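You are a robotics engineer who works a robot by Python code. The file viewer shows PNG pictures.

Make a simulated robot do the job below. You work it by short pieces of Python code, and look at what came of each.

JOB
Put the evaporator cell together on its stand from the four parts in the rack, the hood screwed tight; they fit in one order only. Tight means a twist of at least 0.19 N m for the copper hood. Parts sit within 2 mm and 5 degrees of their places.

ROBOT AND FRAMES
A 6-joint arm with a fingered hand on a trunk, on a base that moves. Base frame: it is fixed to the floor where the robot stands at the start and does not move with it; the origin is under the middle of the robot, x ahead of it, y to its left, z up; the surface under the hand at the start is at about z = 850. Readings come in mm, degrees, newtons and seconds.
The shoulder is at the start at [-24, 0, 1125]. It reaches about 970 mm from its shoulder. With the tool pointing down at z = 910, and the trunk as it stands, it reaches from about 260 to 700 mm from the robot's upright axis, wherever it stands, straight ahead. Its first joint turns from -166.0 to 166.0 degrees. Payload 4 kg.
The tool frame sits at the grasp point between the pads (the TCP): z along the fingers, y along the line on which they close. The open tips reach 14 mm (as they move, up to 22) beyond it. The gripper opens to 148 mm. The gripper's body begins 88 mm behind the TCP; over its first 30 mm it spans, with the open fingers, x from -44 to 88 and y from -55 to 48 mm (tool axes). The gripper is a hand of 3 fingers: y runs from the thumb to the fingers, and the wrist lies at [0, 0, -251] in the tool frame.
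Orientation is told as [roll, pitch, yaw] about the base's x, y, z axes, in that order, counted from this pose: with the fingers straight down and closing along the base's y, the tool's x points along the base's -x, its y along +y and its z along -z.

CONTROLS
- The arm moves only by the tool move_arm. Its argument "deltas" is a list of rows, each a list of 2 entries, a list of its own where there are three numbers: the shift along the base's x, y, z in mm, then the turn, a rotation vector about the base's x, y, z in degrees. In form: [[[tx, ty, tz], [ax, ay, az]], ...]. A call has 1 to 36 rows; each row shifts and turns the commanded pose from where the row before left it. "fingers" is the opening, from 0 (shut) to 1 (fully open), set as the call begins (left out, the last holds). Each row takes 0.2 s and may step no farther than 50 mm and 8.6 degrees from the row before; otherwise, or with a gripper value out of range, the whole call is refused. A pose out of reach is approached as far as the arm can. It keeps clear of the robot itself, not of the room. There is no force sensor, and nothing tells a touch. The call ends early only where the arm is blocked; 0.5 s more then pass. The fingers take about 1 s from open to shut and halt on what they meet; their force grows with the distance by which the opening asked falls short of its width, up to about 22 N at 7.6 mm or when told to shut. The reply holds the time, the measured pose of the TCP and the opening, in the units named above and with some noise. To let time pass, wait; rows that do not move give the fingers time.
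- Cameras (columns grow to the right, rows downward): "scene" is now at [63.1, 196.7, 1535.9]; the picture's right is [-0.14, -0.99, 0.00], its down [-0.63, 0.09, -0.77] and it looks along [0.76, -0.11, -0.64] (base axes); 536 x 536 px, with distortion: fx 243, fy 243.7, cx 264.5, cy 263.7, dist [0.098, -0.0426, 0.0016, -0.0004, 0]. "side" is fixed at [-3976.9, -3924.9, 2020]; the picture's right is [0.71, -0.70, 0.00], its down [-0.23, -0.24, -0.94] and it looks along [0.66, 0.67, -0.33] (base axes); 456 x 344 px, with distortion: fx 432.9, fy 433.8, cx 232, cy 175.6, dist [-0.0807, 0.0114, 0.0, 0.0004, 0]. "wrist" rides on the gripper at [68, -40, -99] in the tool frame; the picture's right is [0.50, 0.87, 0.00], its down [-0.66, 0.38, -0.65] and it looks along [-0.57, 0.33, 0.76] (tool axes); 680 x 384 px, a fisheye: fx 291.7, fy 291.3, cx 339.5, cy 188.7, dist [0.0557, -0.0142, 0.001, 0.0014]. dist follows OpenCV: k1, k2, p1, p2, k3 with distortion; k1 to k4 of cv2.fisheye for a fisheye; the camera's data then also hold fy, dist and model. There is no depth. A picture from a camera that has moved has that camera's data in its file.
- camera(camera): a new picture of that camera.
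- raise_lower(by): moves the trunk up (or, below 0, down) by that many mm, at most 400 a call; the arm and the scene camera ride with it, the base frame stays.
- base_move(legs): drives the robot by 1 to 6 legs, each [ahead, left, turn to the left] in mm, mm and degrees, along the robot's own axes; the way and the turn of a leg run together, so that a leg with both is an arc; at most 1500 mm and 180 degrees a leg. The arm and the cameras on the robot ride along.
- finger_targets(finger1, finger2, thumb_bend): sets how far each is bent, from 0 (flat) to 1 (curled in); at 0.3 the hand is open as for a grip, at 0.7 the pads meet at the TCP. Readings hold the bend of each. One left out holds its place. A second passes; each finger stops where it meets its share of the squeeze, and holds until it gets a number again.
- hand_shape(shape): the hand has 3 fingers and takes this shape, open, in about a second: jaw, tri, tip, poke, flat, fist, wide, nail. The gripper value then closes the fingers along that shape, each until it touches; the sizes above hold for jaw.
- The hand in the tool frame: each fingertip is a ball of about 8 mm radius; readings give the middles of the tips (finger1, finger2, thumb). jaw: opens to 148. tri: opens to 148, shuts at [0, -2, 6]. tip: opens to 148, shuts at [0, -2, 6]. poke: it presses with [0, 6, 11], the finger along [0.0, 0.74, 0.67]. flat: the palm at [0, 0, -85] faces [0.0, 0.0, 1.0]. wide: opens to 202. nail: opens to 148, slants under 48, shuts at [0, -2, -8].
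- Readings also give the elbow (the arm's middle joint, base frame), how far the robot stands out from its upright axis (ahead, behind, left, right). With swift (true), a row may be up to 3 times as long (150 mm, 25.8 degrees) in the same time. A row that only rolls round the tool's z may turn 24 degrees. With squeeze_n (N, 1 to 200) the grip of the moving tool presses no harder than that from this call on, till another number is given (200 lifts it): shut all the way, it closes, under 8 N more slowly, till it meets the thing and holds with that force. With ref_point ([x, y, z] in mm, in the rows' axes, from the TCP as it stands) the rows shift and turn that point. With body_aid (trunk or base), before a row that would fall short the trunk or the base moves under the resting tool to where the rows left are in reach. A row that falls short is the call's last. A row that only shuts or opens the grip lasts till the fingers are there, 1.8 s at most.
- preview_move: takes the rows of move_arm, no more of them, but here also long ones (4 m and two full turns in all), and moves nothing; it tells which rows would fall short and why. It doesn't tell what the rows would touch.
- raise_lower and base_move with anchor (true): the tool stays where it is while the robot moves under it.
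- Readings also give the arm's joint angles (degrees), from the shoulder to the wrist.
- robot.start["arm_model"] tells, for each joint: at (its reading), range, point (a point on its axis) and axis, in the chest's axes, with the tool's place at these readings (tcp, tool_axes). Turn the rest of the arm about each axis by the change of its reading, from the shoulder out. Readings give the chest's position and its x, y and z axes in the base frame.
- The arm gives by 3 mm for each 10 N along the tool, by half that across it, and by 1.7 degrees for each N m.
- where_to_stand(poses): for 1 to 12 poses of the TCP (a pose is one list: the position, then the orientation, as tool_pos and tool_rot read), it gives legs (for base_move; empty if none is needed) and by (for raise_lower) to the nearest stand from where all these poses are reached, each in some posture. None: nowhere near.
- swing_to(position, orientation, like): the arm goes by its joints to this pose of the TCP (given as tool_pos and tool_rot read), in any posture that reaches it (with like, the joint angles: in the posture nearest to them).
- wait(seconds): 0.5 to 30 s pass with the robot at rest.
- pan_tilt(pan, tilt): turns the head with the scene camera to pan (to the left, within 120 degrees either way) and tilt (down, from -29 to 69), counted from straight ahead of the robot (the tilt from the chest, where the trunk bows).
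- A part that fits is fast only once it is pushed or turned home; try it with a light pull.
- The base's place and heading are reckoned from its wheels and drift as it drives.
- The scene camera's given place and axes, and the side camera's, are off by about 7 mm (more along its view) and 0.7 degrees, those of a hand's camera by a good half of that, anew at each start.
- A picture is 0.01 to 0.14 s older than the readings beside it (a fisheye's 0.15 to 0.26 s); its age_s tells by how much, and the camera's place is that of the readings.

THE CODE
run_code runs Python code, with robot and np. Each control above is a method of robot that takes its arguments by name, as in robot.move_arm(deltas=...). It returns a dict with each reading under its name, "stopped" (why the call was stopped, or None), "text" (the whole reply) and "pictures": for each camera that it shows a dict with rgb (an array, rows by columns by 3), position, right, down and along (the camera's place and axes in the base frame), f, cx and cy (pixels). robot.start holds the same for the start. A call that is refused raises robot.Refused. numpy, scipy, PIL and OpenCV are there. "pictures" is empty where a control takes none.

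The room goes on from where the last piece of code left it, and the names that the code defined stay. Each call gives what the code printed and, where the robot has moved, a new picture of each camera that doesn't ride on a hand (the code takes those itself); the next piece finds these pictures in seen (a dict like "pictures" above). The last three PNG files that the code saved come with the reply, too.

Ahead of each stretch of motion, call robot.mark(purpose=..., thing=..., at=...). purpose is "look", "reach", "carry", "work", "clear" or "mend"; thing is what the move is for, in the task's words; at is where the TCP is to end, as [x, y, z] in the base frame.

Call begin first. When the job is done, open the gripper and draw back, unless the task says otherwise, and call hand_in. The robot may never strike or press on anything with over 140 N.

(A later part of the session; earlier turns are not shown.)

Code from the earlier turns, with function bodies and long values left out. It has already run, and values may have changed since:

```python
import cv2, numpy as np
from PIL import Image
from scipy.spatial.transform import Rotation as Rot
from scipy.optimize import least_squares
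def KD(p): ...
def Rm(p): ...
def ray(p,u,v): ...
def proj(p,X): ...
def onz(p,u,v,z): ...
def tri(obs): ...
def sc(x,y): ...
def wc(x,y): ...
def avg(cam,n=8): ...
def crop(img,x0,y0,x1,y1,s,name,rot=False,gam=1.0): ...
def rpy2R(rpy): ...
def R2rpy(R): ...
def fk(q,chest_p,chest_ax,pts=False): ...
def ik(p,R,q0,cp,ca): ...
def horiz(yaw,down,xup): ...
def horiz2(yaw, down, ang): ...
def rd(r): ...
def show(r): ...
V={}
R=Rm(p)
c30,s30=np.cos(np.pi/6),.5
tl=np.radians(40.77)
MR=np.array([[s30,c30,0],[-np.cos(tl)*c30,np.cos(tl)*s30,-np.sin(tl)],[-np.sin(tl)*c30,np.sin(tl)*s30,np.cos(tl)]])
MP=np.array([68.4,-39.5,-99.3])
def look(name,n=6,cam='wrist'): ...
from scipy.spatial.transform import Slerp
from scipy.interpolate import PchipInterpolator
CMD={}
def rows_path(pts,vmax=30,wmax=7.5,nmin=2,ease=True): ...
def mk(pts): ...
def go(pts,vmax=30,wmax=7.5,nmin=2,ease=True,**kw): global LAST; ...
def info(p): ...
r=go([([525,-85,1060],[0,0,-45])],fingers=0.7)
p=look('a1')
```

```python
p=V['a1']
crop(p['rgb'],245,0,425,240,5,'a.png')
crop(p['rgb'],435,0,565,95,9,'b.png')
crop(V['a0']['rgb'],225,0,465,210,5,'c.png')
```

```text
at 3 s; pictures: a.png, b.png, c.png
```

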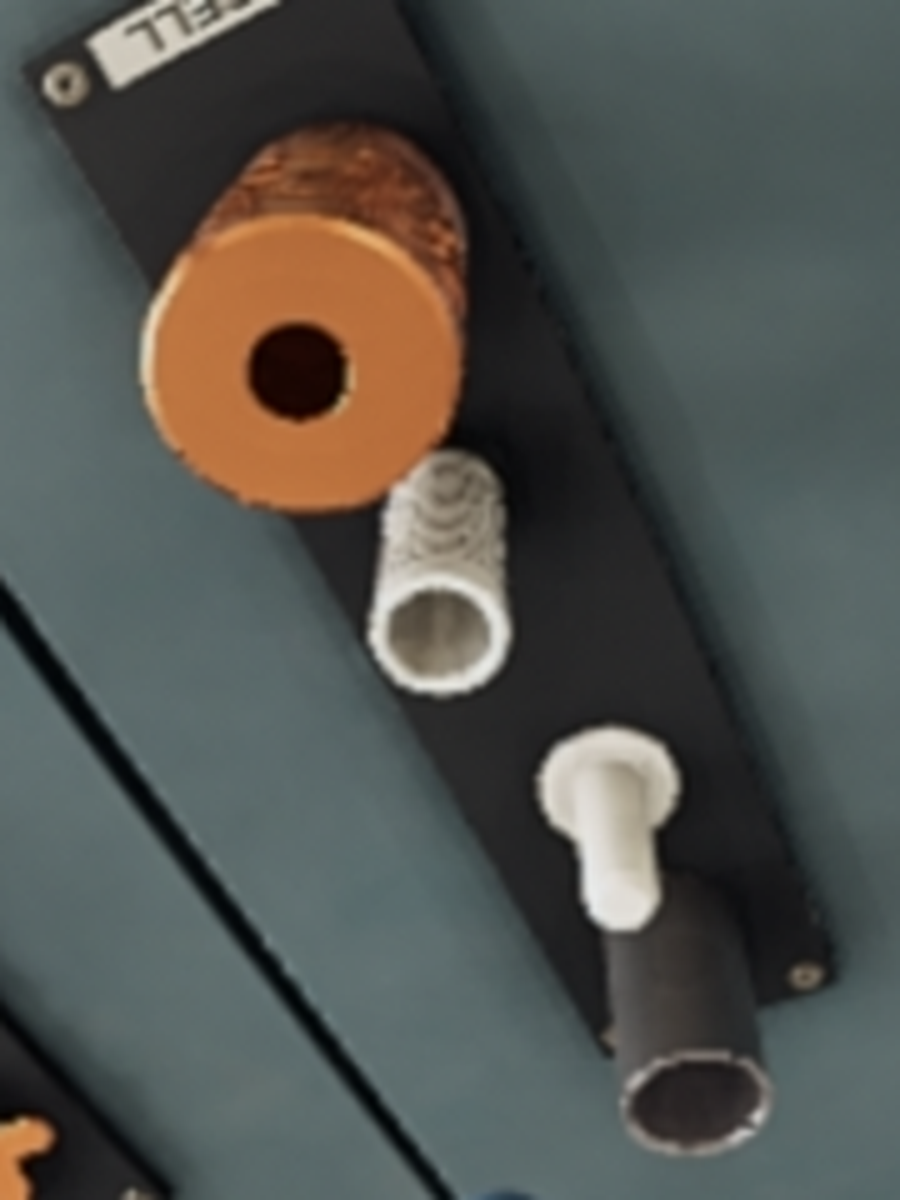

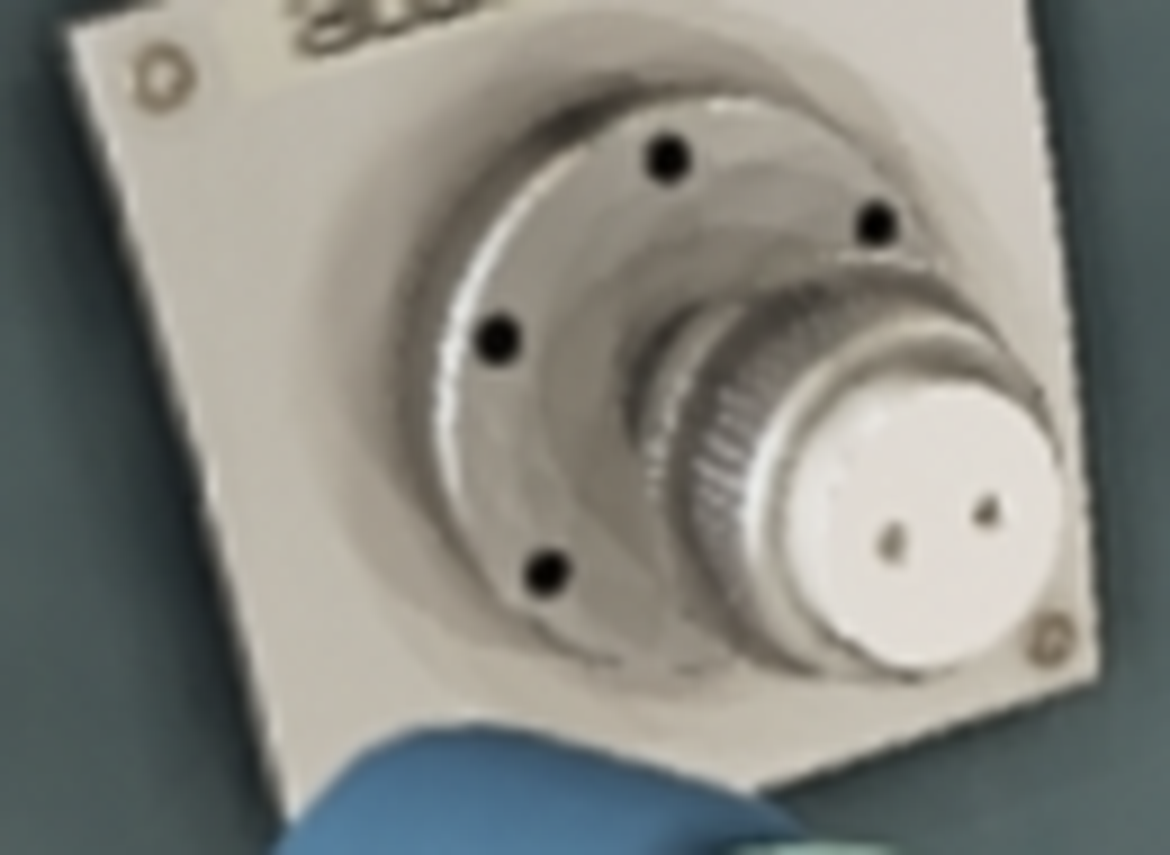

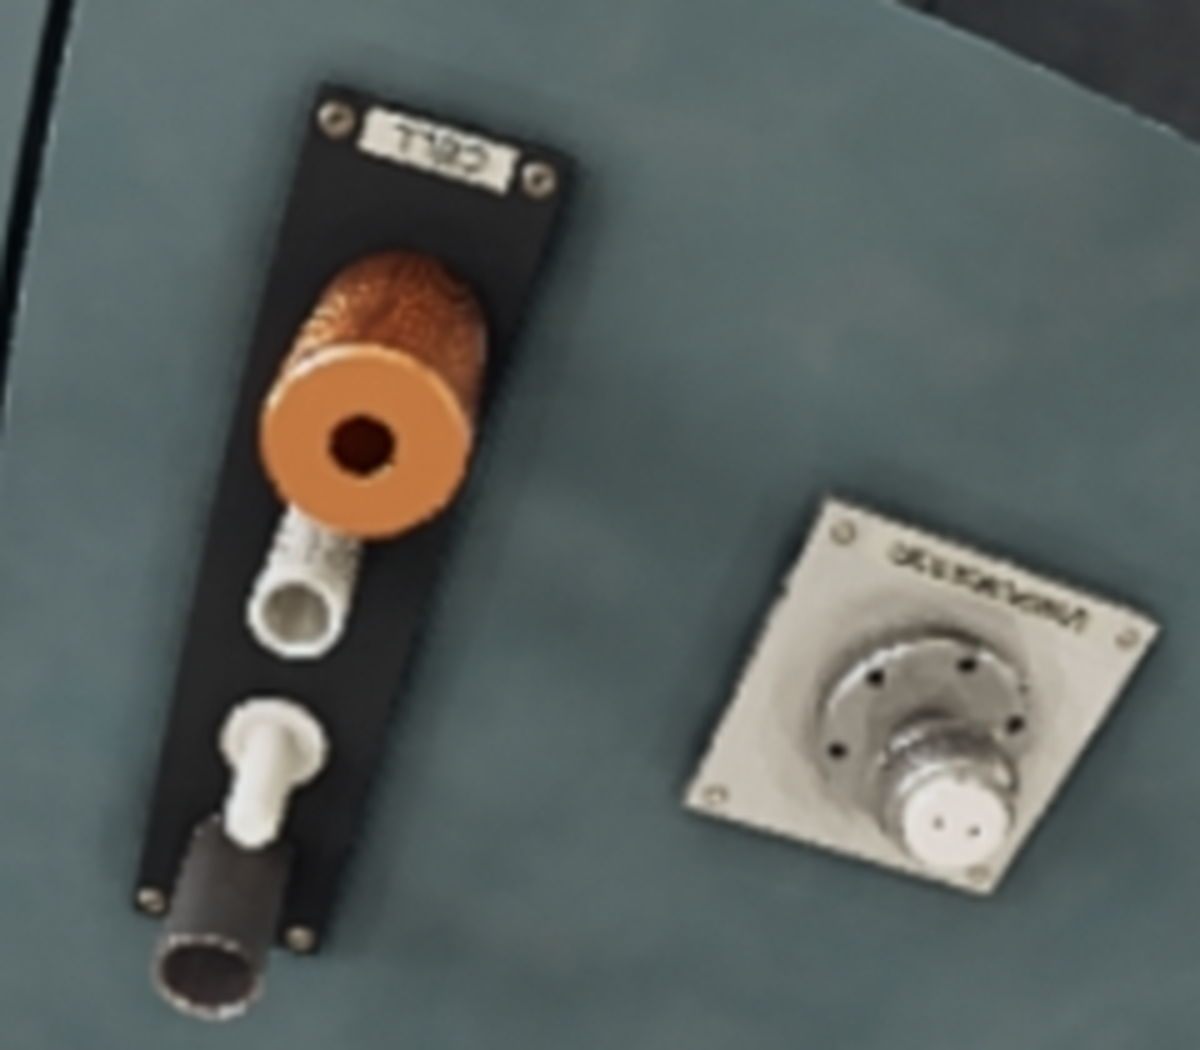

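```python
OBS={}
def ob(view,x0,y0,s,**pts):
    for k,(x,y) in pts.items(): OBS.setdefault(k,{})[view]=(x0+(x+.5)/s-.5,y0+(y+.5)/s-.5)
ob('a1',245,0,5,rs1=(65,84),rs4=(805,974),hood=(299,371),heat=(440,633),crt=(621,901),shl=(696,1101))
ob('a1',435,0,9,ps1=(163,78),ps4=(1050,640),f1=(546,573),f2=(496,340),f3=(667,159),f4=(875,224),h1=(892,542),h2=(987,512))
ob('a0',225,0,5,rs1=(336,118),rs2=(539,178),rs3=(151,898),rs4=(299,937),hood=(362,445),heat=(297,613),crt=(253,825),shl=(209,975),ps1=(843,533),ps2=(1128,637),ps3=(715,796),ps4=(979,873),f1=(836,750),f2=(876,678),f3=(966,664),f4=(1015,723),h1=(939,822),h2=(973,831))
for k,o in OBS.items():
    if len(o)>1: print(k,*tri([(V[v],*uv) for v,uv in o.items()]))
```

```text
rs1 [ 463.78 -158.41  838.55] [array([-0.5,  1.7]), array([ 1.2, -0.7])]
rs4 [742.9  -44.9  845.05] [array([-0.6, -0.9]), array([0. , 0.8])]
hood [ 515.88 -112.9   924.51] [array([-0.2,  1.5]), array([ 0.8, -0.7])]
heat [ 578.42 -106.66  906.18] [array([0. , 0.1]), array([ 0. , -0.1])]
crt [664.29 -87.34 892.48] [array([-0.2, -0.5]), array([-0.1,  0.4])]
shl [711.28 -79.96 915.98] [array([-0.5, -0.7]), array([0. , 0.6])]
ps1 [507.44  48.   818.55] [array([-1.6,  1.1]), array([1.3, 0.2])]
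ps4 [582.52 156.93 855.59] [array([-2. , -1.8]), array([0.3, 1.7])]
f1 [594.54 113.09 787.33] [array([-1.2,  0.6]), array([0.9, 0.2])]
f2 [546.85  90.19 821.17] [array([-1.5,  0.6]), array([1.1, 0.3])]
f3 [520.61 107.55 836.25] [array([-2.5,  0.2]), array([1.4, 0.9])]
f4 [530.33 137.59 837.64] [array([-2.6, -0.5]), array([1.1, 1.3])]
h1 [548.39  99.13 903.13] [array([-2.6, -0.8]), array([1. , 1.4])]
h2 [541.88 105.05 912.27] [array([-2.8, -1.5]), array([0.9, 1.8])]
at 3 s; pictures: none, as the robot has not moved
```

```python
r=go([([565,-92,1000],[0,0,-92])],fingers=0.5)
p=look('a2'); info(p)
crop(p['rgb'],0,0,680,384,2,'b.png')
```

```text
t 5.2 pos [563.4, -91.9, 999.2] rot [-0.2, -0.1, -92.1] w 74.0 stop None q [9.9, 26.9, 0.0, 89.7, 1.3, 56.2, -8.5] bend [0.5, 0.5, 0.5]
   rows 9 err [-1.6  0.1 -0.8] [-0.09  0.2  -0.1 ]
a2 tp [564.03 -91.87 999.4 ] rpy [ -0.3   -0.26 -92.18] vs cmd [-0.97  0.13 -0.6 ] [-0.24  0.31 -0.18]
at 5 s; pictures: scene, side, b.png
```

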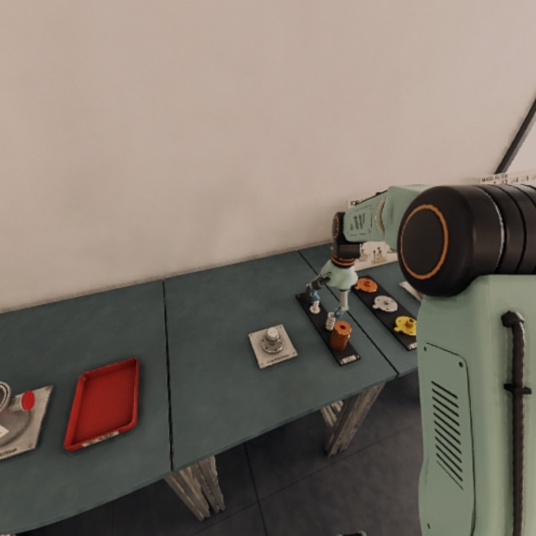

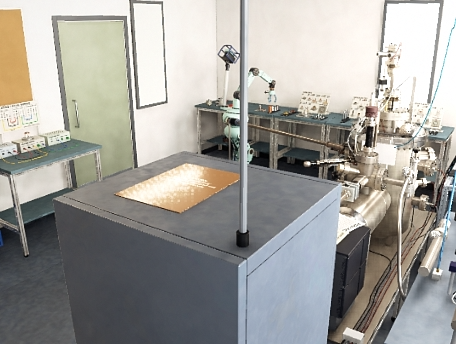

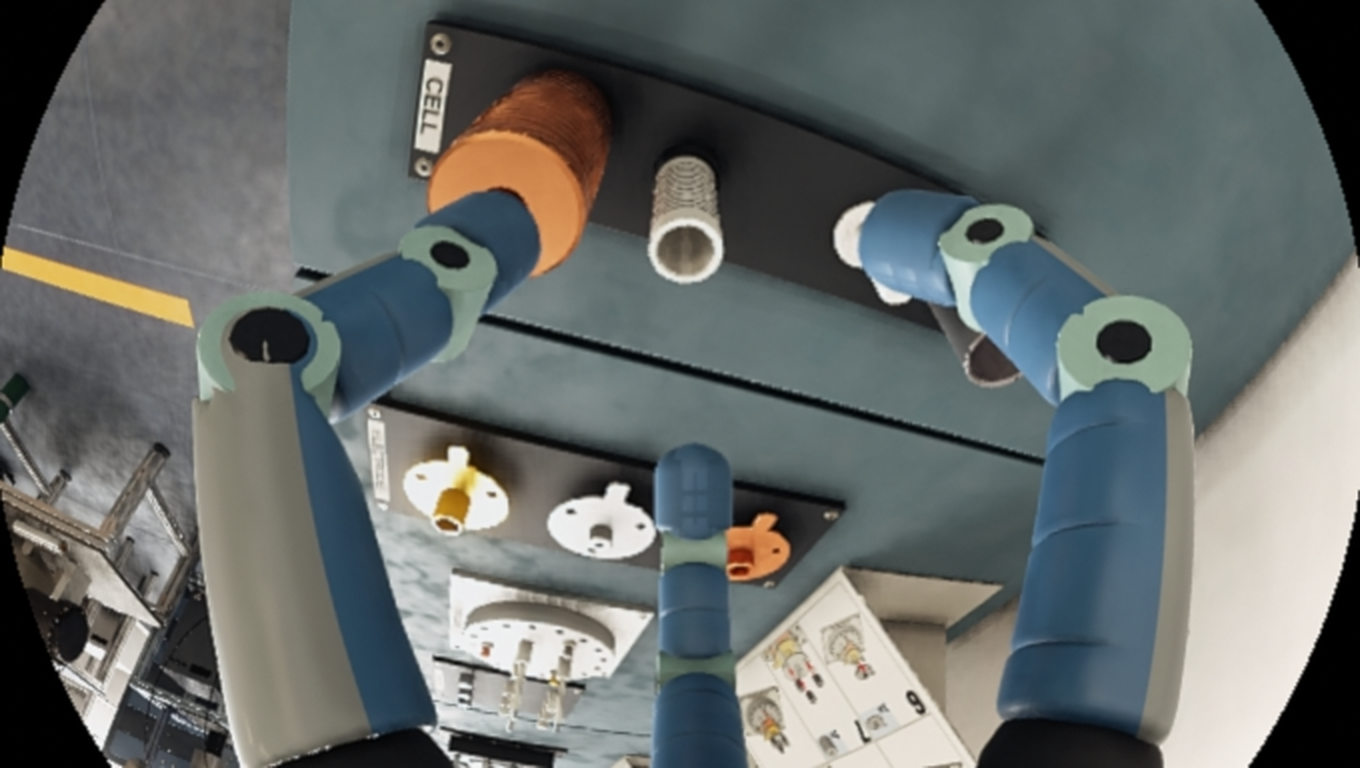

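```python
p=V['a2']
crop(p['rgb'],305,55,385,150,11,'a.png',gam=0.6)
crop(p['rgb'],195,0,315,100,9,'b.png',gam=0.8)
crop(p['rgb'],170,190,440,300,5,'c.png')
```

```text
at 5 s; pictures: a.png, b.png, c.png
```

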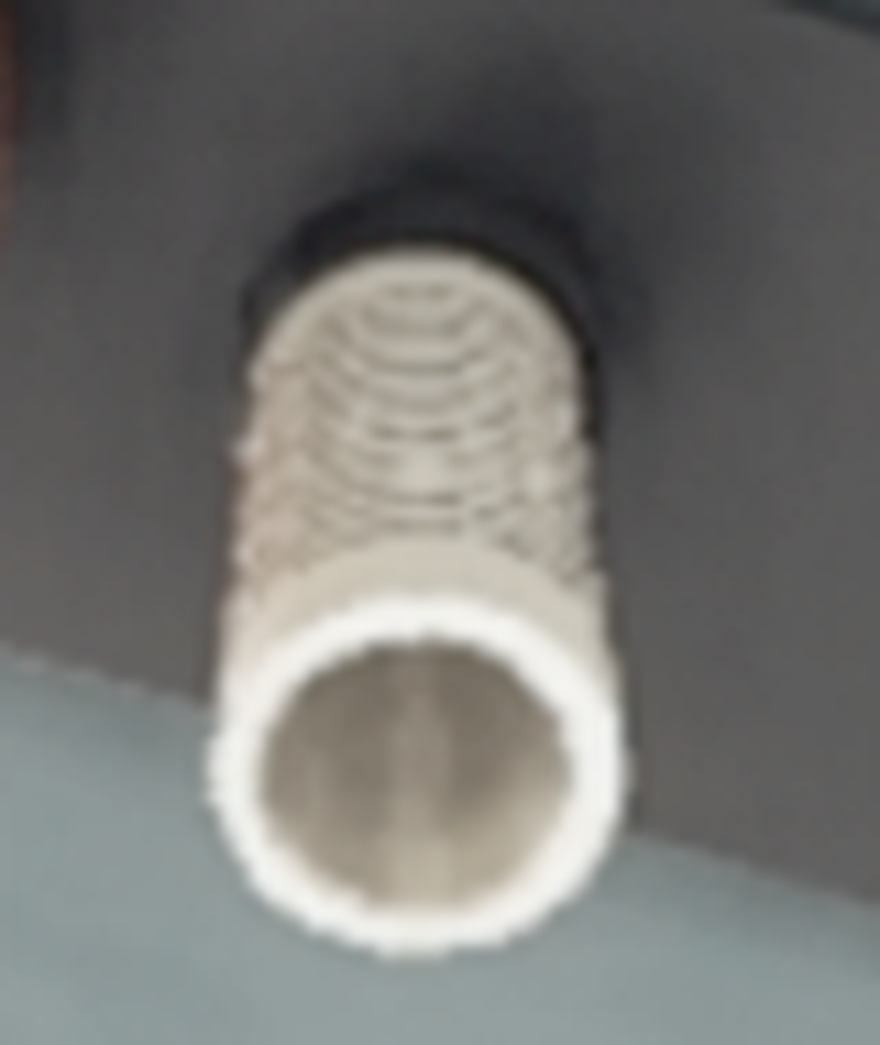

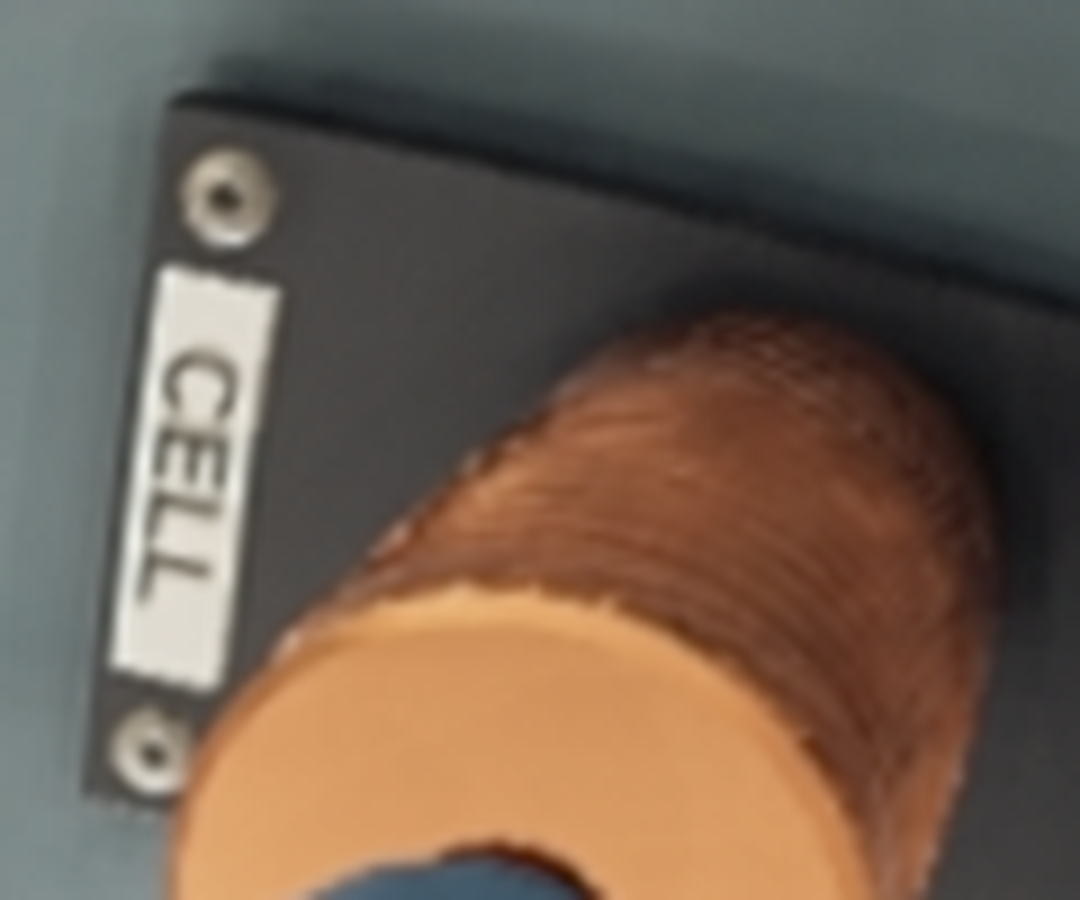

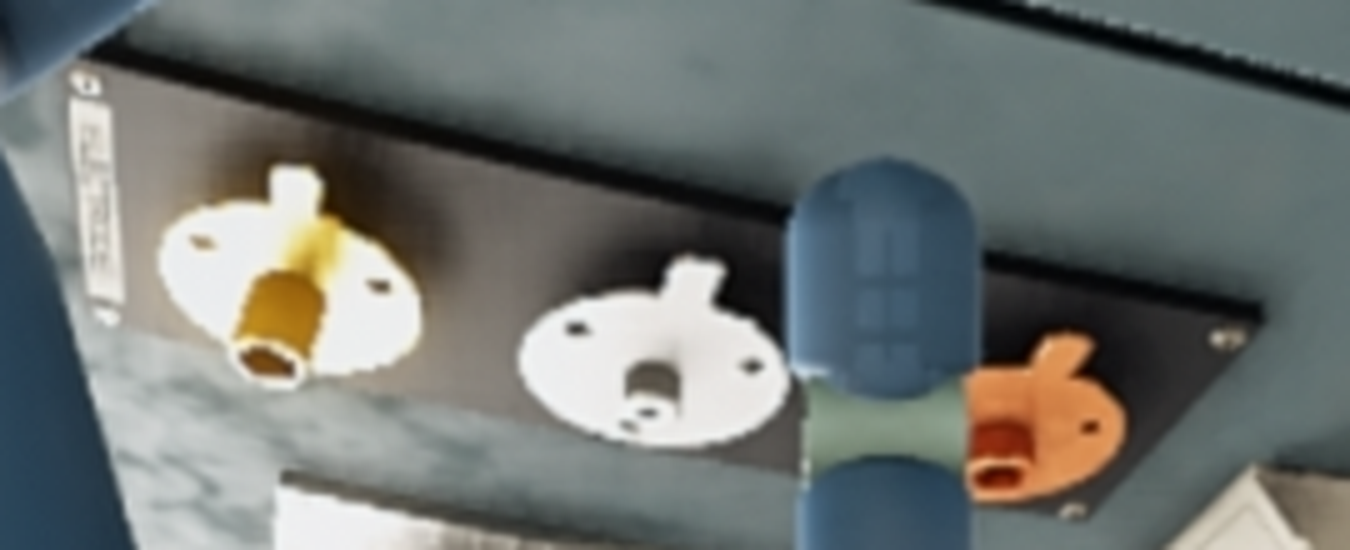

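```python
r=go([([578,-104,960],[0,0,-139])],fingers=0.36)
p=look('a3'); info(p)
crop(p['rgb'],0,0,680,384,2,'b.png')
```

```text
t 7.5 pos [575.4, -104.2, 960.7] rot [-0.1, -0.3, -139.0] w 52.4 stop None q [10.9, 31.8, 0.0, 88.1, 1.6, 52.9, 37.1] bend [0.56, 0.56, 0.56]
   rows 9 err [-2.6 -0.2  0.7] [-0.12  0.29 -0.  ]
a3 tp [ 575.63 -103.63  959.9 ] rpy [  -0.07   -0.38 -138.99] vs cmd [-2.37  0.37 -0.1 ] [-0.19  0.33  0.01]
at 7 s; pictures: scene, side, b.png
```

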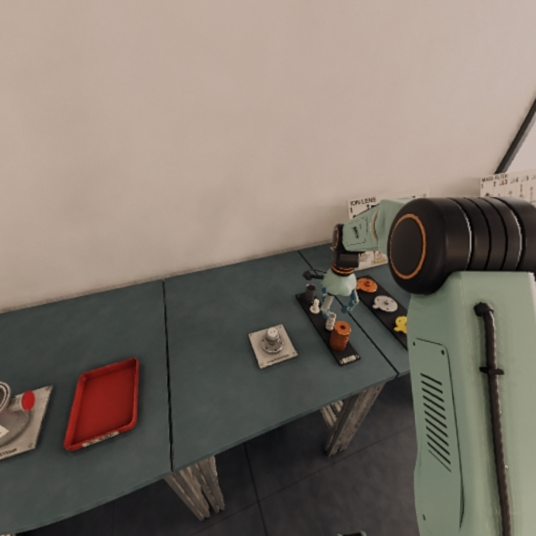

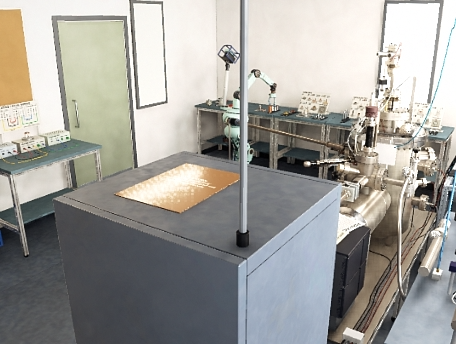

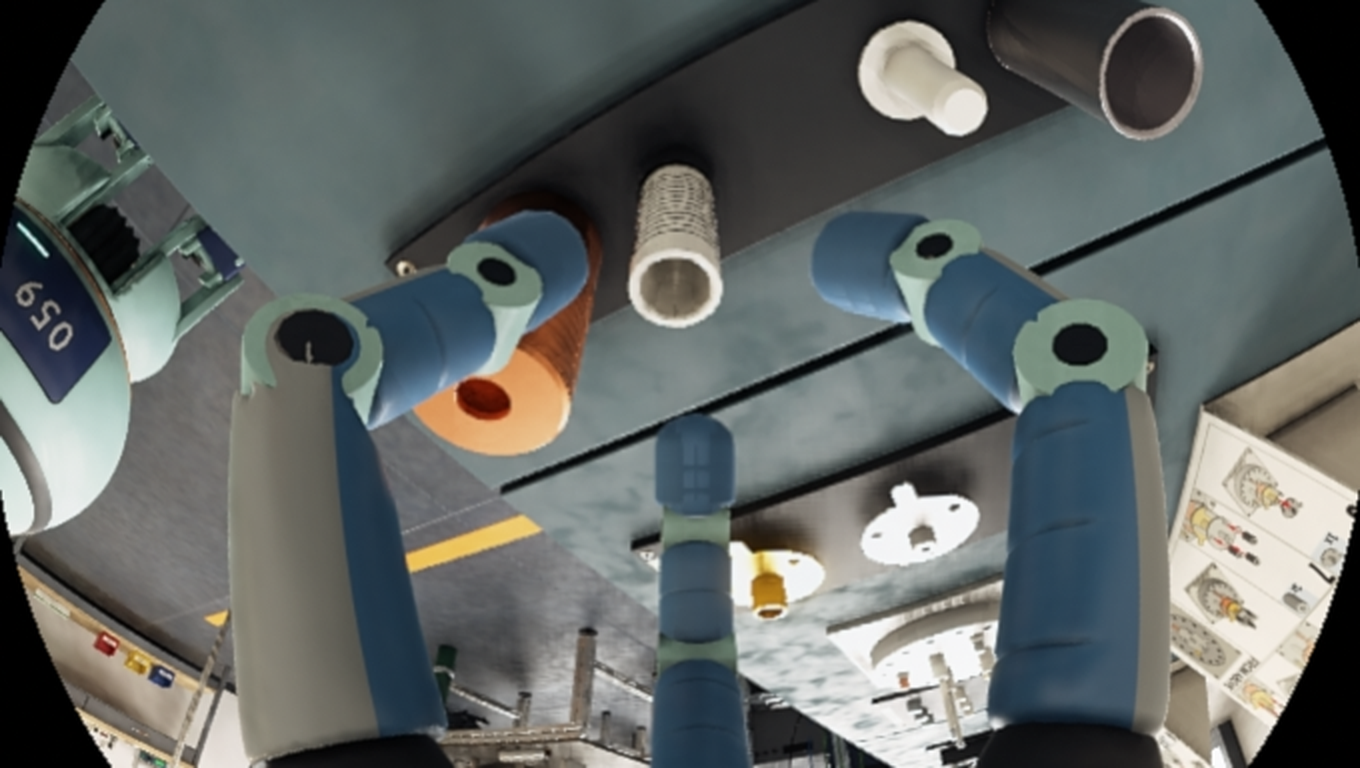

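```python
p=V['a3']
crop(p['rgb'],415,0,615,90,6,'a.png')
crop(p['rgb'],185,70,385,235,6,'b.png')
crop(V['a1']['rgb'],85,60,295,265,5,'c.png')
```

```text
at 7 s; pictures: a.png, b.png, c.png
```

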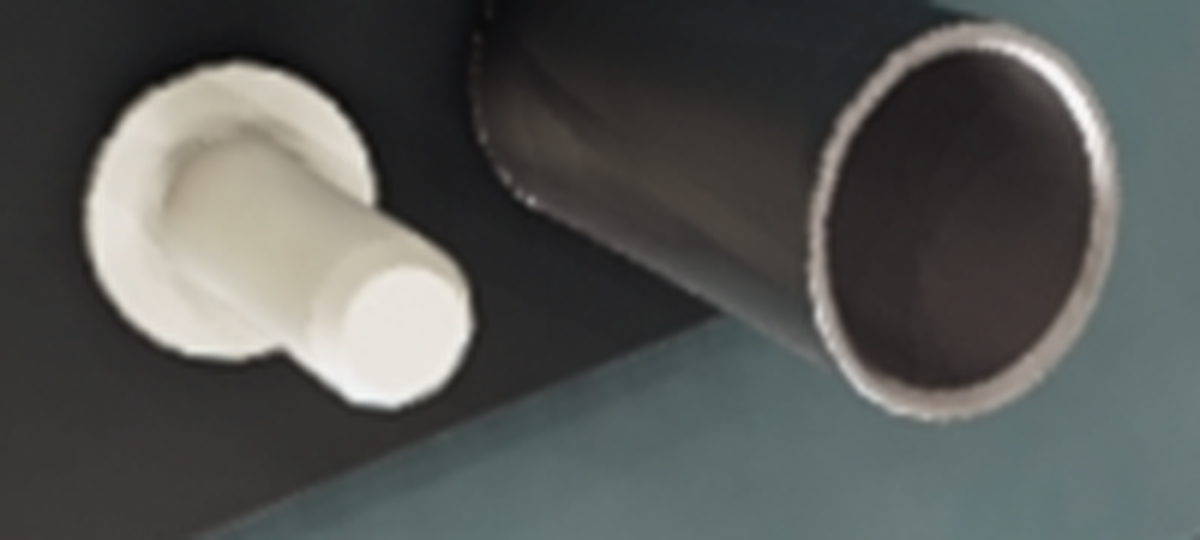

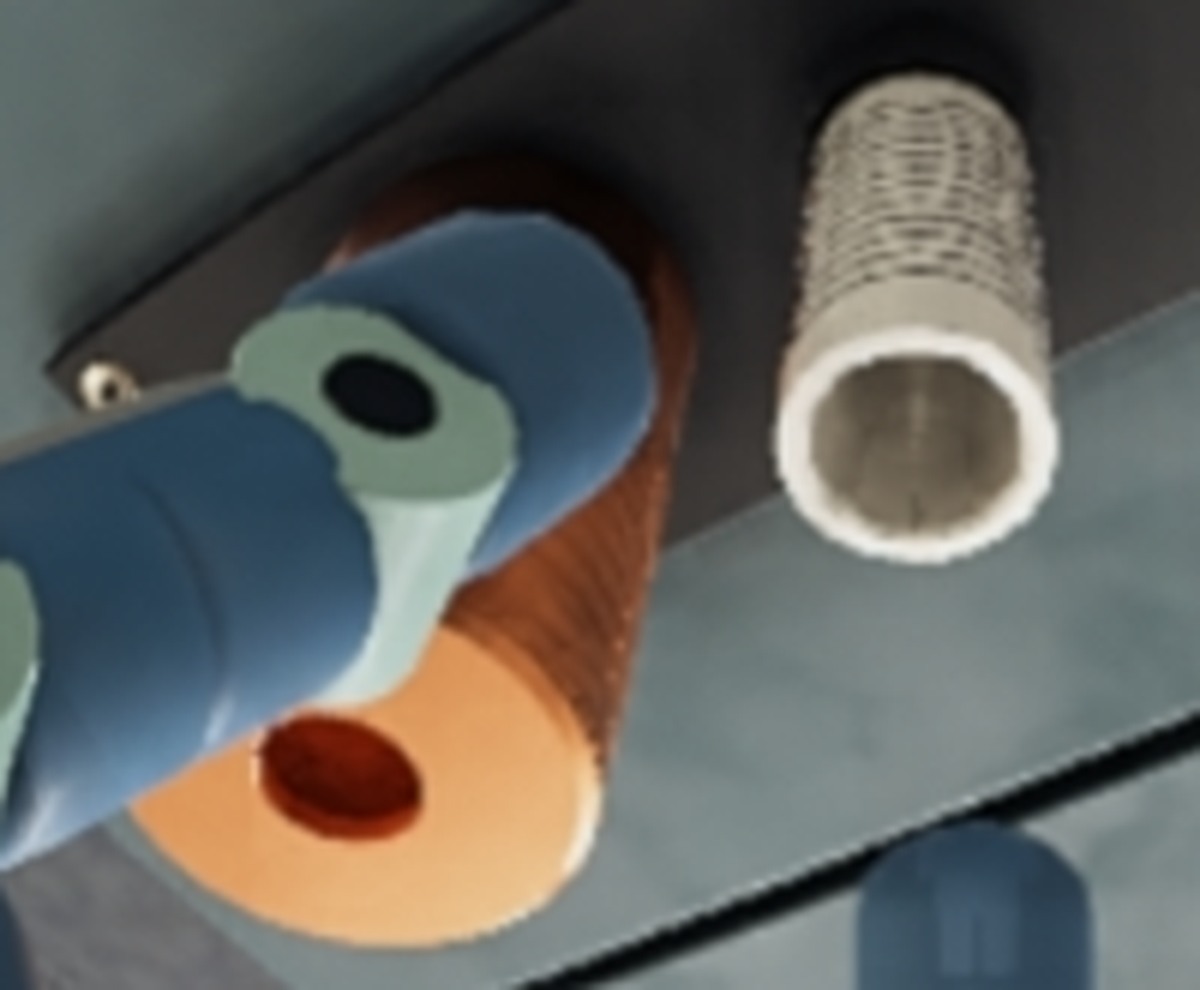

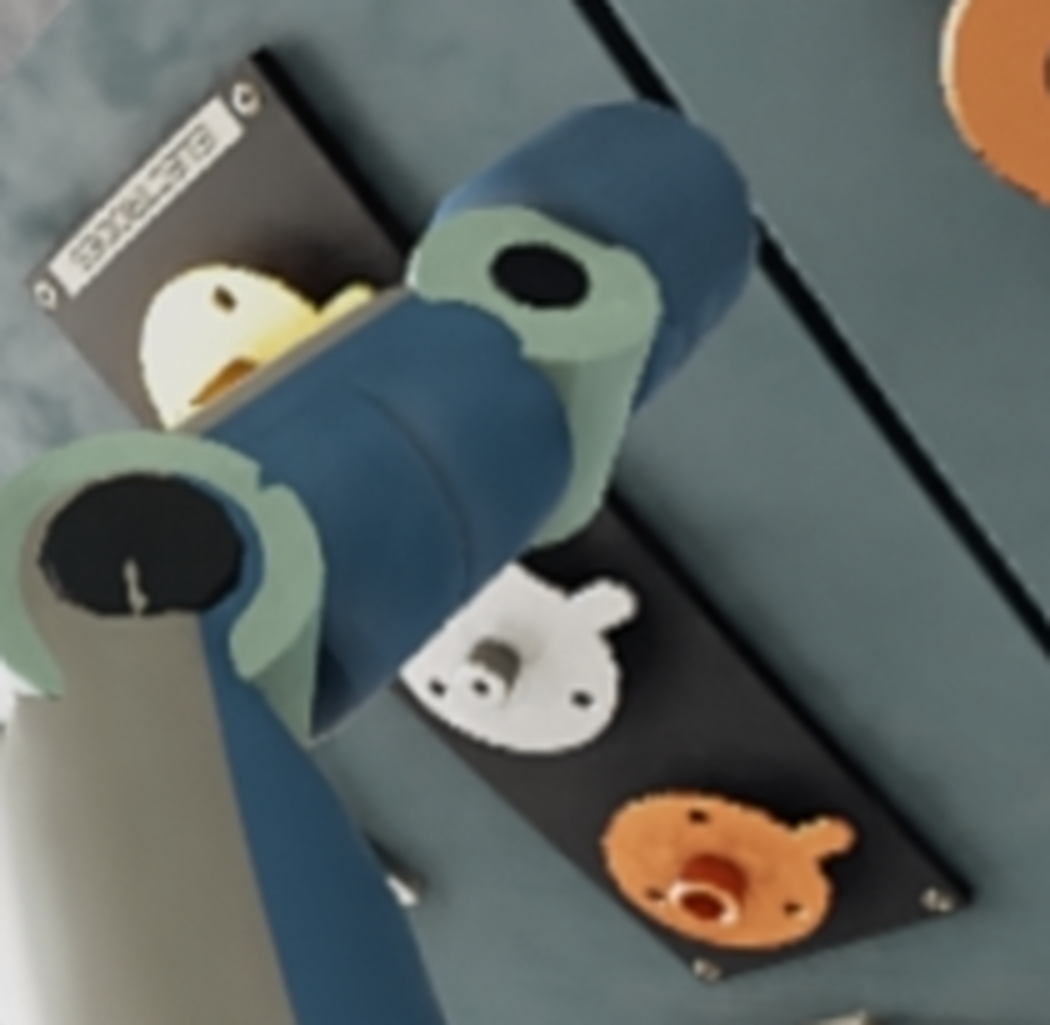

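```python
ob('a2',305,55,11,heat=(418,775))
ob('a2',195,0,9,rs2=(225,197),rs1=(152,752))
ob('a2',170,190,5,es1=(85,82),es2=(108,311),es3=(1227,338),es4=(1072,512),w1=(576,328),w2=(752,366),w3=(649,413),w4=(630,426),o1=(1089,427),y1=(203,242),y2=(379,286))
ob('a1',85,60,5,es1=(245,98),es2=(45,294),es3=(936,899),es4=(706,968),w2=(581,698),w3=(482,686),w4=(437,688),o1=(793,908),y1=(224,298))
ob('a3',415,0,6,crt=(406,329),shl=(963,220))
ob('a3',185,70,6,heat=(916,445),hood=(341,776),rs2=(107,388))
ob('a3',0,0,2,w1=(876.5,535),w2=(958,507))
del OBS['crt']['a0'],OBS['crt']['a1']
CAL=np.zeros(6)
def cam(v,cal=None):
    p=V[v] if isinstance(v,str) else v
    if cal is None: cal=CAL
    if p['model']!='fisheye': return p
    M=MR@Rot.from_rotvec(np.radians(cal[3:])).as_matrix().T
    Rc=M@p['tR'].T
    q=dict(p); q['position']=p['tp']+p['tR']@(MP+cal[:3]); q['right'],q['down'],q['along']=Rc
    return q
def ba(verbose=True):
    keys=[k for k,o in OBS.items() if len(o)>1]
    X0=np.array([tri([(cam(v),*uv) for v,uv in OBS[k].items()])[0] for k in keys])
    views=sorted({v for k in keys for v in OBS[k]})
    def f(x):
        cs={v:cam(v,x[:6]) for v in views}; X=x[6:].reshape(-1,3); res=[]
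        for k,Xk in zip(keys,X):
            for v,uv in OBS[k].items(): res+=list((proj(cs[v],Xk)[0]-uv)/0.3)
        return np.r_[res,x[:3]/4,x[3:6]/0.6]
    s=least_squares(f,np.r_[CAL,X0.ravel()],loss='soft_l1')
    C=np.linalg.inv(s.jac.T@s.jac); print('cal',s.x[:6],'sd',np.sqrt(np.diag(C))[:6],'rms px',np.sqrt(np.mean(s.fun[:-6]**2))*.3)
    X=dict(zip(keys,s.x[6:].reshape(-1,3)))
    if verbose:
        for k in keys: print(k,X[k],{v:(proj(cam(v,s.x[:6]),X[k])[0]-uv).round(1).tolist() for v,uv in OBS[k].items()})
    return s.x[:6],X
CAL,PX=ba()
```

```text
cal [-4.81 -3.58 -0.91 -0.93 -0.17 -0.21] sd [0.97 0.84 4.15 0.11 0.12 0.39] rms px 0.8809034472063906
rs1 [ 465.86 -153.24  863.26] {'a1': [-0.1, -0.3], 'a0': [1.3, 0.1], 'a2': [0.3, 0.5]}
rs4 [717.31 -48.8  883.31] {'a1': [-0.1, -0.2], 'a0': [0.0, 0.4]}
hood [ 512.8  -111.96  949.29] {'a1': [-0.5, 1.5], 'a0': [0.8, -0.1], 'a3': [-0.1, -0.1]}
heat [ 569.61 -105.96  933.73] {'a1': [-0.1, 0.5], 'a0': [0.2, -0.1], 'a2': [-0.1, 0.1], 'a3': [-0.1, -0.1]}
shl [704.47 -79.86 930.91] {'a1': [1.5, -0.6], 'a0': [-0.4, 0.0], 'a3': [0.0, 0.1]}
ps1 [505.71  37.19 851.56] {'a1': [0.1, -0.1], 'a0': [-0.5, -0.0]}
ps4 [627.56 219.06 779.12] {'a1': [-0.2, -0.1], 'a0': [0.1, 0.6]}
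f1 [576.65  86.23 846.21] {'a1': [0.2, -0.1], 'a0': [-0.9, -0.0]}
f2 [540.01  72.89 860.77] {'a1': [0.2, -0.1], 'a0': [-1.0, -0.1]}
f3 [522.39 101.94 851.36] {'a1': [0.2, -0.0], 'a0': [-0.2, -0.1]}
f4 [537.4  142.96 835.12] {'a1': [0.1, 0.0], 'a0': [-0.1, -0.1]}
h1 [558.04 106.84 895.67] {'a1': [0.1, 0.0], 'a0': [-0.1, -0.2]}
h2 [556.51 121.5  893.28] {'a1': [-0.1, -0.0], 'a0': [0.1, 0.1]}
rs2 [455.61 -99.16 862.83] {'a0': [0.2, 0.2], 'a2': [-0.8, 1.0], 'a3': [0.0, -3.1]}
es1 [ 470.81 -316.94  869.42] {'a2': [0.1, 0.8], 'a1': [0.1, -0.8]}
es2 [ 488.32 -413.76  870.44] {'a2': [0.2, 0.9], 'a1': [0.1, -0.8]}
es3 [ 765.14 -260.45  877.12] {'a2': [-0.0, -0.0], 'a1': [0.0, 0.0]}
es4 [ 778.63 -354.37  880.09] {'a2': [-0.0, -0.0], 'a1': [0.0, 0.0]}
w1 [ 616.59 -361.3   864.58] {'a2': [0.0, 3.7], 'a3': [-0.2, -0.3]}
w2 [ 656.98 -325.41  878.94] {'a2': [1.2, -0.1], 'a1': [-0.3, 0.5], 'a3': [-6.6, -0.1]}
w3 [ 630.97 -334.53  897.08] {'a2': [0.0, 0.1], 'a1': [0.0, -0.1]}
w4 [ 634.73 -359.87  886.57] {'a2': [0.1, 0.3], 'a1': [0.0, -0.4]}
o1 [ 744.36 -298.23  889.4 ] {'a2': [0.1, 0.2], 'a1': [-0.0, -0.3]}
y1 [ 510.45 -345.31  881.75] {'a2': [0.1, 0.3], 'a1': [0.0, -0.3]}
at 7 s; pictures: none, as the robot has not moved
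```

```python
def cam(v,cal=None):
    p=V[v] if isinstance(v,str) else v
    if cal is None: cal=CAL
    if p['model']!='fisheye': return p
    M=MR@Rot.from_rotvec(np.radians(cal[3:6])).as_matrix().T
    Rc=M@p['tR'].T
    q=dict(p); q['position']=p['tp']+p['tR']@(MP+cal[:3]); q['right'],q['down'],q['along']=Rc
    if len(cal)>6:
        q['f']=p['f']*(1+cal[6]/100); q['fy']=p['fy']*(1+cal[6]/100); q['cx']=p['cx']+cal[7]; q['cy']=p['cy']+cal[8]; q['dist']=p['dist']+np.array([cal[9]/100,0,0,0])
    return q
def ba(verbose=True,pri=(4,4,4,.6,.6,.6,1e-3,1e-3,1e-3,1e-3),skip=(),loss='linear'):
    O={k:{v:uv for v,uv in o.items() if v not in skip and (k,v) not in skip} for k,o in OBS.items()}
    keys=[k for k,o in O.items() if len(o)>1]
    X0=np.array([tri([(cam(v,np.zeros(10)),*uv) for v,uv in O[k].items()])[0] for k in keys])
    views=sorted({v for k in keys for v in O[k]})
    idx={v:[i for i,k in enumerate(keys) if v in O[k]] for v in views}; UV={v:np.array([O[keys[i]][v] for i in idx[v]]) for v in views}
    def f(x):
        X=x[10:].reshape(-1,3)
        return np.r_[np.concatenate([((proj(cam(v,x[:10]),X[idx[v]])-UV[v])/.3).ravel() for v in views]),x[:10]/np.array(pri)]
    s=least_squares(f,np.r_[np.zeros(10),X0.ravel()],loss=loss,x_scale='jac',max_nfev=300)
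    C=np.linalg.inv(s.jac.T@s.jac); print(s.status,'cal',s.x[:10],'\n sd',np.sqrt(np.diag(C))[:10],'rms px',np.sqrt(np.mean(s.fun[:-10]**2))*.3)
    X=dict(zip(keys,s.x[10:].reshape(-1,3)))
    if verbose:
        for k in keys: print(k,X[k],{v:(proj(cam(v,s.x[:10]),X[k])[0]-uv).round(1).tolist() for v,uv in O[k].items()})
    return s.x[:10],X
c,X=ba()
c,X=ba(pri=(4,4,4,.6,.6,.6,3,5,5,3),verbose=False)
for v in('a0','a1','a2','a3'): c,X=ba(skip=(v,),verbose=False)
```

```text
2 cal [-7.4  -1.45 -3.81 -0.57 -0.02 -0.1   0.   -0.    0.   -0.  ] 
 sd [0.5  0.5  3.98 0.06 0.07 0.24 0.   0.   0.   0.  ] rms px 0.6762609676753569
rs1 [ 466.97 -154.04  868.22] {'a1': [-0.4, -0.3], 'a0': [1.1, 0.0], 'a2': [0.5, 0.6]}
rs4 [716.43 -50.51 887.17] {'a1': [-0.1, -0.1], 'a0': [0.0, 0.2]}
hood [ 513.54 -112.49  954.11] {'a1': [-0.7, 0.9], 'a0': [0.6, -0.2], 'a3': [-0.3, -0.4]}
heat [ 569.41 -106.47  939.54] {'a1': [-0.1, 0.3], 'a0': [0.3, -0.0], 'a2': [-0.2, -0.2], 'a3': [0.1, -0.0]}
shl [701.46 -81.59 936.08] {'a1': [1.0, -0.8], 'a0': [-0.4, -0.7], 'a3': [0.4, 0.3]}
ps1 [507.23  36.12 853.81] {'a1': [0.3, -0.2], 'a0': [-0.5, -0.0]}
ps4 [627.56 215.1  782.81] {'a1': [-0.3, -0.3], 'a0': [0.1, 0.6]}
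f1 [580.53  88.08 842.11] {'a1': [0.5, -0.2], 'a0': [-0.7, -0.1]}
f2 [543.17  74.44 857.58] {'a1': [0.5, -0.2], 'a0': [-0.8, -0.2]}
f3 [524.48 101.58 851.76] {'a1': [0.1, -0.0], 'a0': [-0.2, -0.1]}
f4 [539.25 141.97 836.29] {'a1': [0.0, 0.0], 'a0': [-0.0, -0.0]}
h1 [562.48 109.56 891.51] {'a1': [0.1, 0.0], 'a0': [-0.1, -0.2]}
h2 [560.33 123.5  890.46] {'a1': [-0.1, -0.1], 'a0': [0.1, 0.2]}
rs2 [ 457.02 -100.13  870.41] {'a0': [-0.0, 0.7], 'a2': [-1.4, 1.4], 'a3': [-0.2, -1.8]}
es1 [ 471.67 -317.17  873.33] {'a2': [0.5, 1.0], 'a1': [0.3, -1.1]}
es2 [ 488.97 -415.47  872.88] {'a2': [0.6, 1.2], 'a1': [0.2, -1.2]}
es3 [ 762.73 -260.13  880.92] {'a2': [0.2, 0.2], 'a1': [-0.0, -0.3]}
es4 [ 776.93 -354.1   882.9 ] {'a2': [0.2, 0.3], 'a1': [-0.0, -0.4]}
w1 [ 613.78 -353.78  869.5 ] {'a2': [0.3, 1.7], 'a3': [-1.0, -1.2]}
w2 [ 661.52 -333.02  876.92] {'a2': [2.6, 0.8], 'a1': [-1.4, 1.0], 'a3': [-2.5, -0.8]}
w3 [ 630.55 -334.05  900.75] {'a2': [0.3, 0.5], 'a1': [0.0, -0.6]}
w4 [ 634.42 -359.65  889.97] {'a2': [0.4, 0.7], 'a1': [0.0, -0.8]}
o1 [ 742.55 -297.78  892.9 ] {'a2': [0.4, 0.5], 'a1': [-0.1, -0.7]}
y1 [ 511.01 -345.46  885.5 ] {'a2': [0.3, 0.7], 'a1': [0.1, -0.7]}
2 cal [ -9.8   -3.71  -2.91   0.52  -2.81   0.13   0.29 -14.45  13.09   0.13] 
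 sd [0.89 0.7  3.98 0.32 0.34 0.35 0.47 2.04 2.25 0.37] rms px 0.5850570654934472
2 cal [-8.18  0.59 -3.77 -0.7   0.    1.02  0.   -0.    0.   -0.  ] 
 sd [1.19 0.97 3.99 0.08 0.15 0.49 0.   0.   0.   0.  ] rms px 0.7937785979793928
2 cal [-14.6    0.4   -0.04   0.64   0.64  -1.92   0.    -0.    -0.     0.  ] 
 sd [1.   0.71 4.   0.15 0.14 0.32 0.   0.   0.   0.  ] rms px 0.5736039903215466
2 cal [-11.5   -0.2    0.29   0.18   0.38  -1.     0.    -0.     0.     0.  ] 
 sd [0.73 0.58 4.   0.1  0.09 0.3  0.   0.   0.   0.  ] rms px 0.3533899950913633
2 cal [-2.15 -2.29  0.22 -0.86 -0.45 -0.17 -0.   -0.    0.   -0.  ] 
 sd [0.69 0.96 4.   0.09 0.09 0.43 0.   0.   0.   0.  ] rms px 0.27805632778343914
at 7 s; pictures: none, as the robot has not moved
```

```python
p=look('a3b'); info(p); info(V['a3']); print(p['sd'],V['a3']['sd'],p['age_s'],V['a3']['age_s'])
d=np.abs(p['rgb'].astype(float)-V['a3']['rgb']).mean(2); print(d.mean(),d.max())
Image.fromarray(np.clip(d*10,0,255).astype(np.uint8)).resize((1360,768)).save('a.png')
for v in('s0','a0','a1','a2','a3'): print(v,V[v]['sd'],V[v]['position'],V[v]['age_s'],V[v]['f'],V[v]['cx'],V[v]['cy'],V[v]['dist'])
q=V['a3']; K,D=KD(q)
X=np.array([[700.,-80,915]]); c_=(X-q['position'])@Rm(q).T
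print(cv2.fisheye.projectPoints(c_.reshape(1,1,3),np.zeros(3),np.zeros(3),K,D)[0],proj(q,X),proj(cam('a3',np.zeros(10)),X))
```

```text
a3b tp [ 575.63 -103.63  959.9 ] rpy [  -0.07   -0.38 -138.99] vs cmd [-2.37  0.37 -0.1 ] [-0.19  0.33  0.01]
a3 tp [ 575.63 -103.63  959.9 ] rpy [  -0.07   -0.38 -138.99] vs cmd [-2.37  0.37 -0.1 ] [-0.19  0.33  0.01]
[0. 0. 0.] [0. 0. 0.] 0.216 0.216
2.6389565461601308 7.666666666666667
s0 [0. 0. 0.] [ 329.4 -133.6 1266.5] 0.216 291.7 339.5 188.7 [ 0.06 -0.01  0.    0.  ]
a0 [0. 0. 0.] [ 376.3 -134.3 1266.6] 0.21 291.7 339.5 188.7 [ 0.06 -0.01  0.    0.  ]
a1 [0. 0. 0.] [ 447.   -63.8 1158.3] 0.212 291.7 339.5 188.7 [ 0.06 -0.01  0.    0.  ]
a2 [0. 0. 0.] [ 527.7  -21.6 1098.6] 0.198 291.7 339.5 188.7 [ 0.06 -0.01  0.    0.  ]
a3 [0. 0. 0.] [ 601.9  -28.6 1058.8] 0.216 291.7 339.5 188.7 [ 0.06 -0.01  0.    0.  ]
[[[546.88  35.32]]] [[546.88  35.32]] [[546.88  35.32]]
at 7 s; pictures: a.png
```

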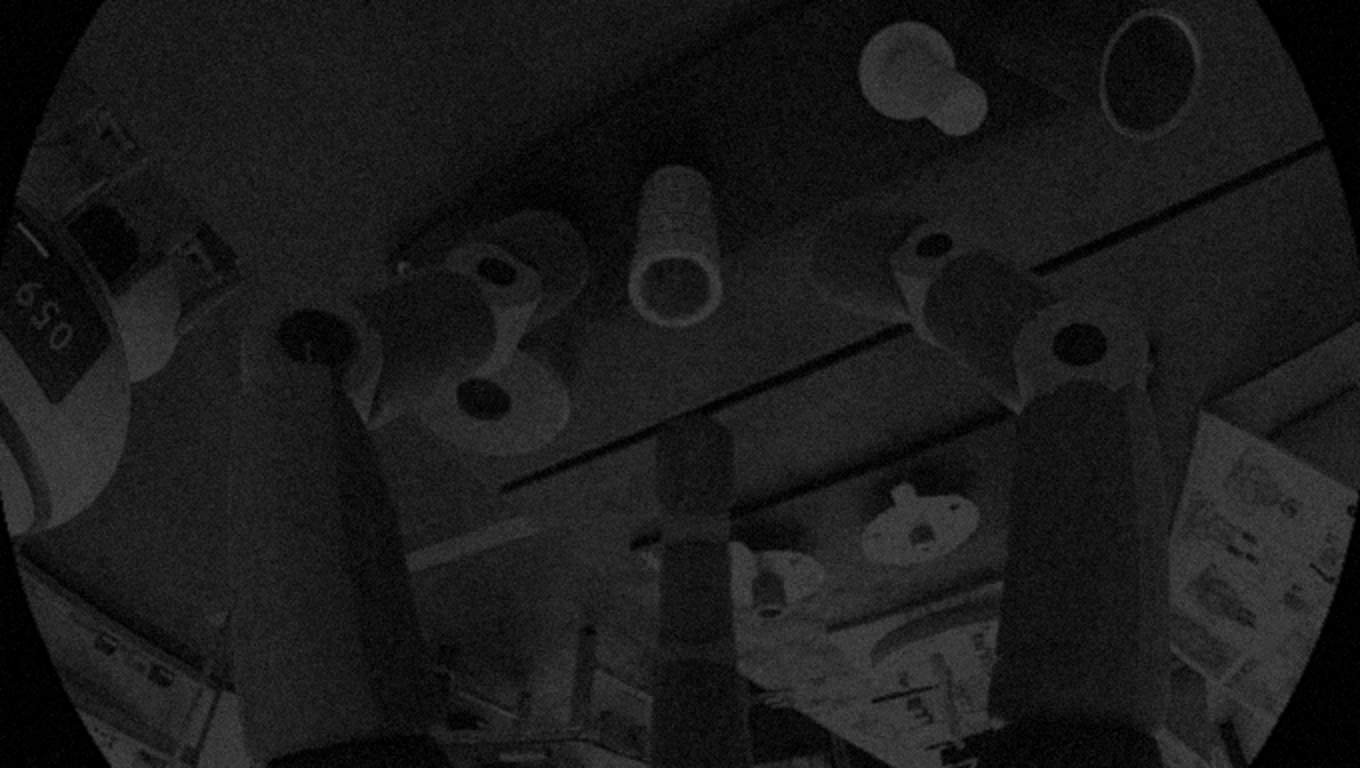

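```python
r=robot.wait(seconds=0.5); show(r)
p=look('a3c'); info(p); print(p['age_s'])
a=p['rgb'].astype(float).mean(2); b=V['a3']['rgb'].astype(float).mean(2)
d=a/a.mean()-b/b.mean()
Image.fromarray(np.clip(128+d*200,0,255).astype(np.uint8)).resize((1360,768)).save('a.png')
```

```text
t 8.0 pos [575.7, -103.8, 960.5] rot [-0.1, -0.3, -138.9] w 52.4 stop None q [10.9, 31.8, 0.0, 88.1, 1.6, 52.9, 37.1] bend [0.56, 0.56, 0.56]
a3c tp [ 575.95 -103.28  959.71] rpy [  -0.06   -0.38 -138.91] vs cmd [-2.05  0.72 -0.29] [-0.2   0.32  0.09]
0.193
at 8 s; pictures: scene, side, a.png
```

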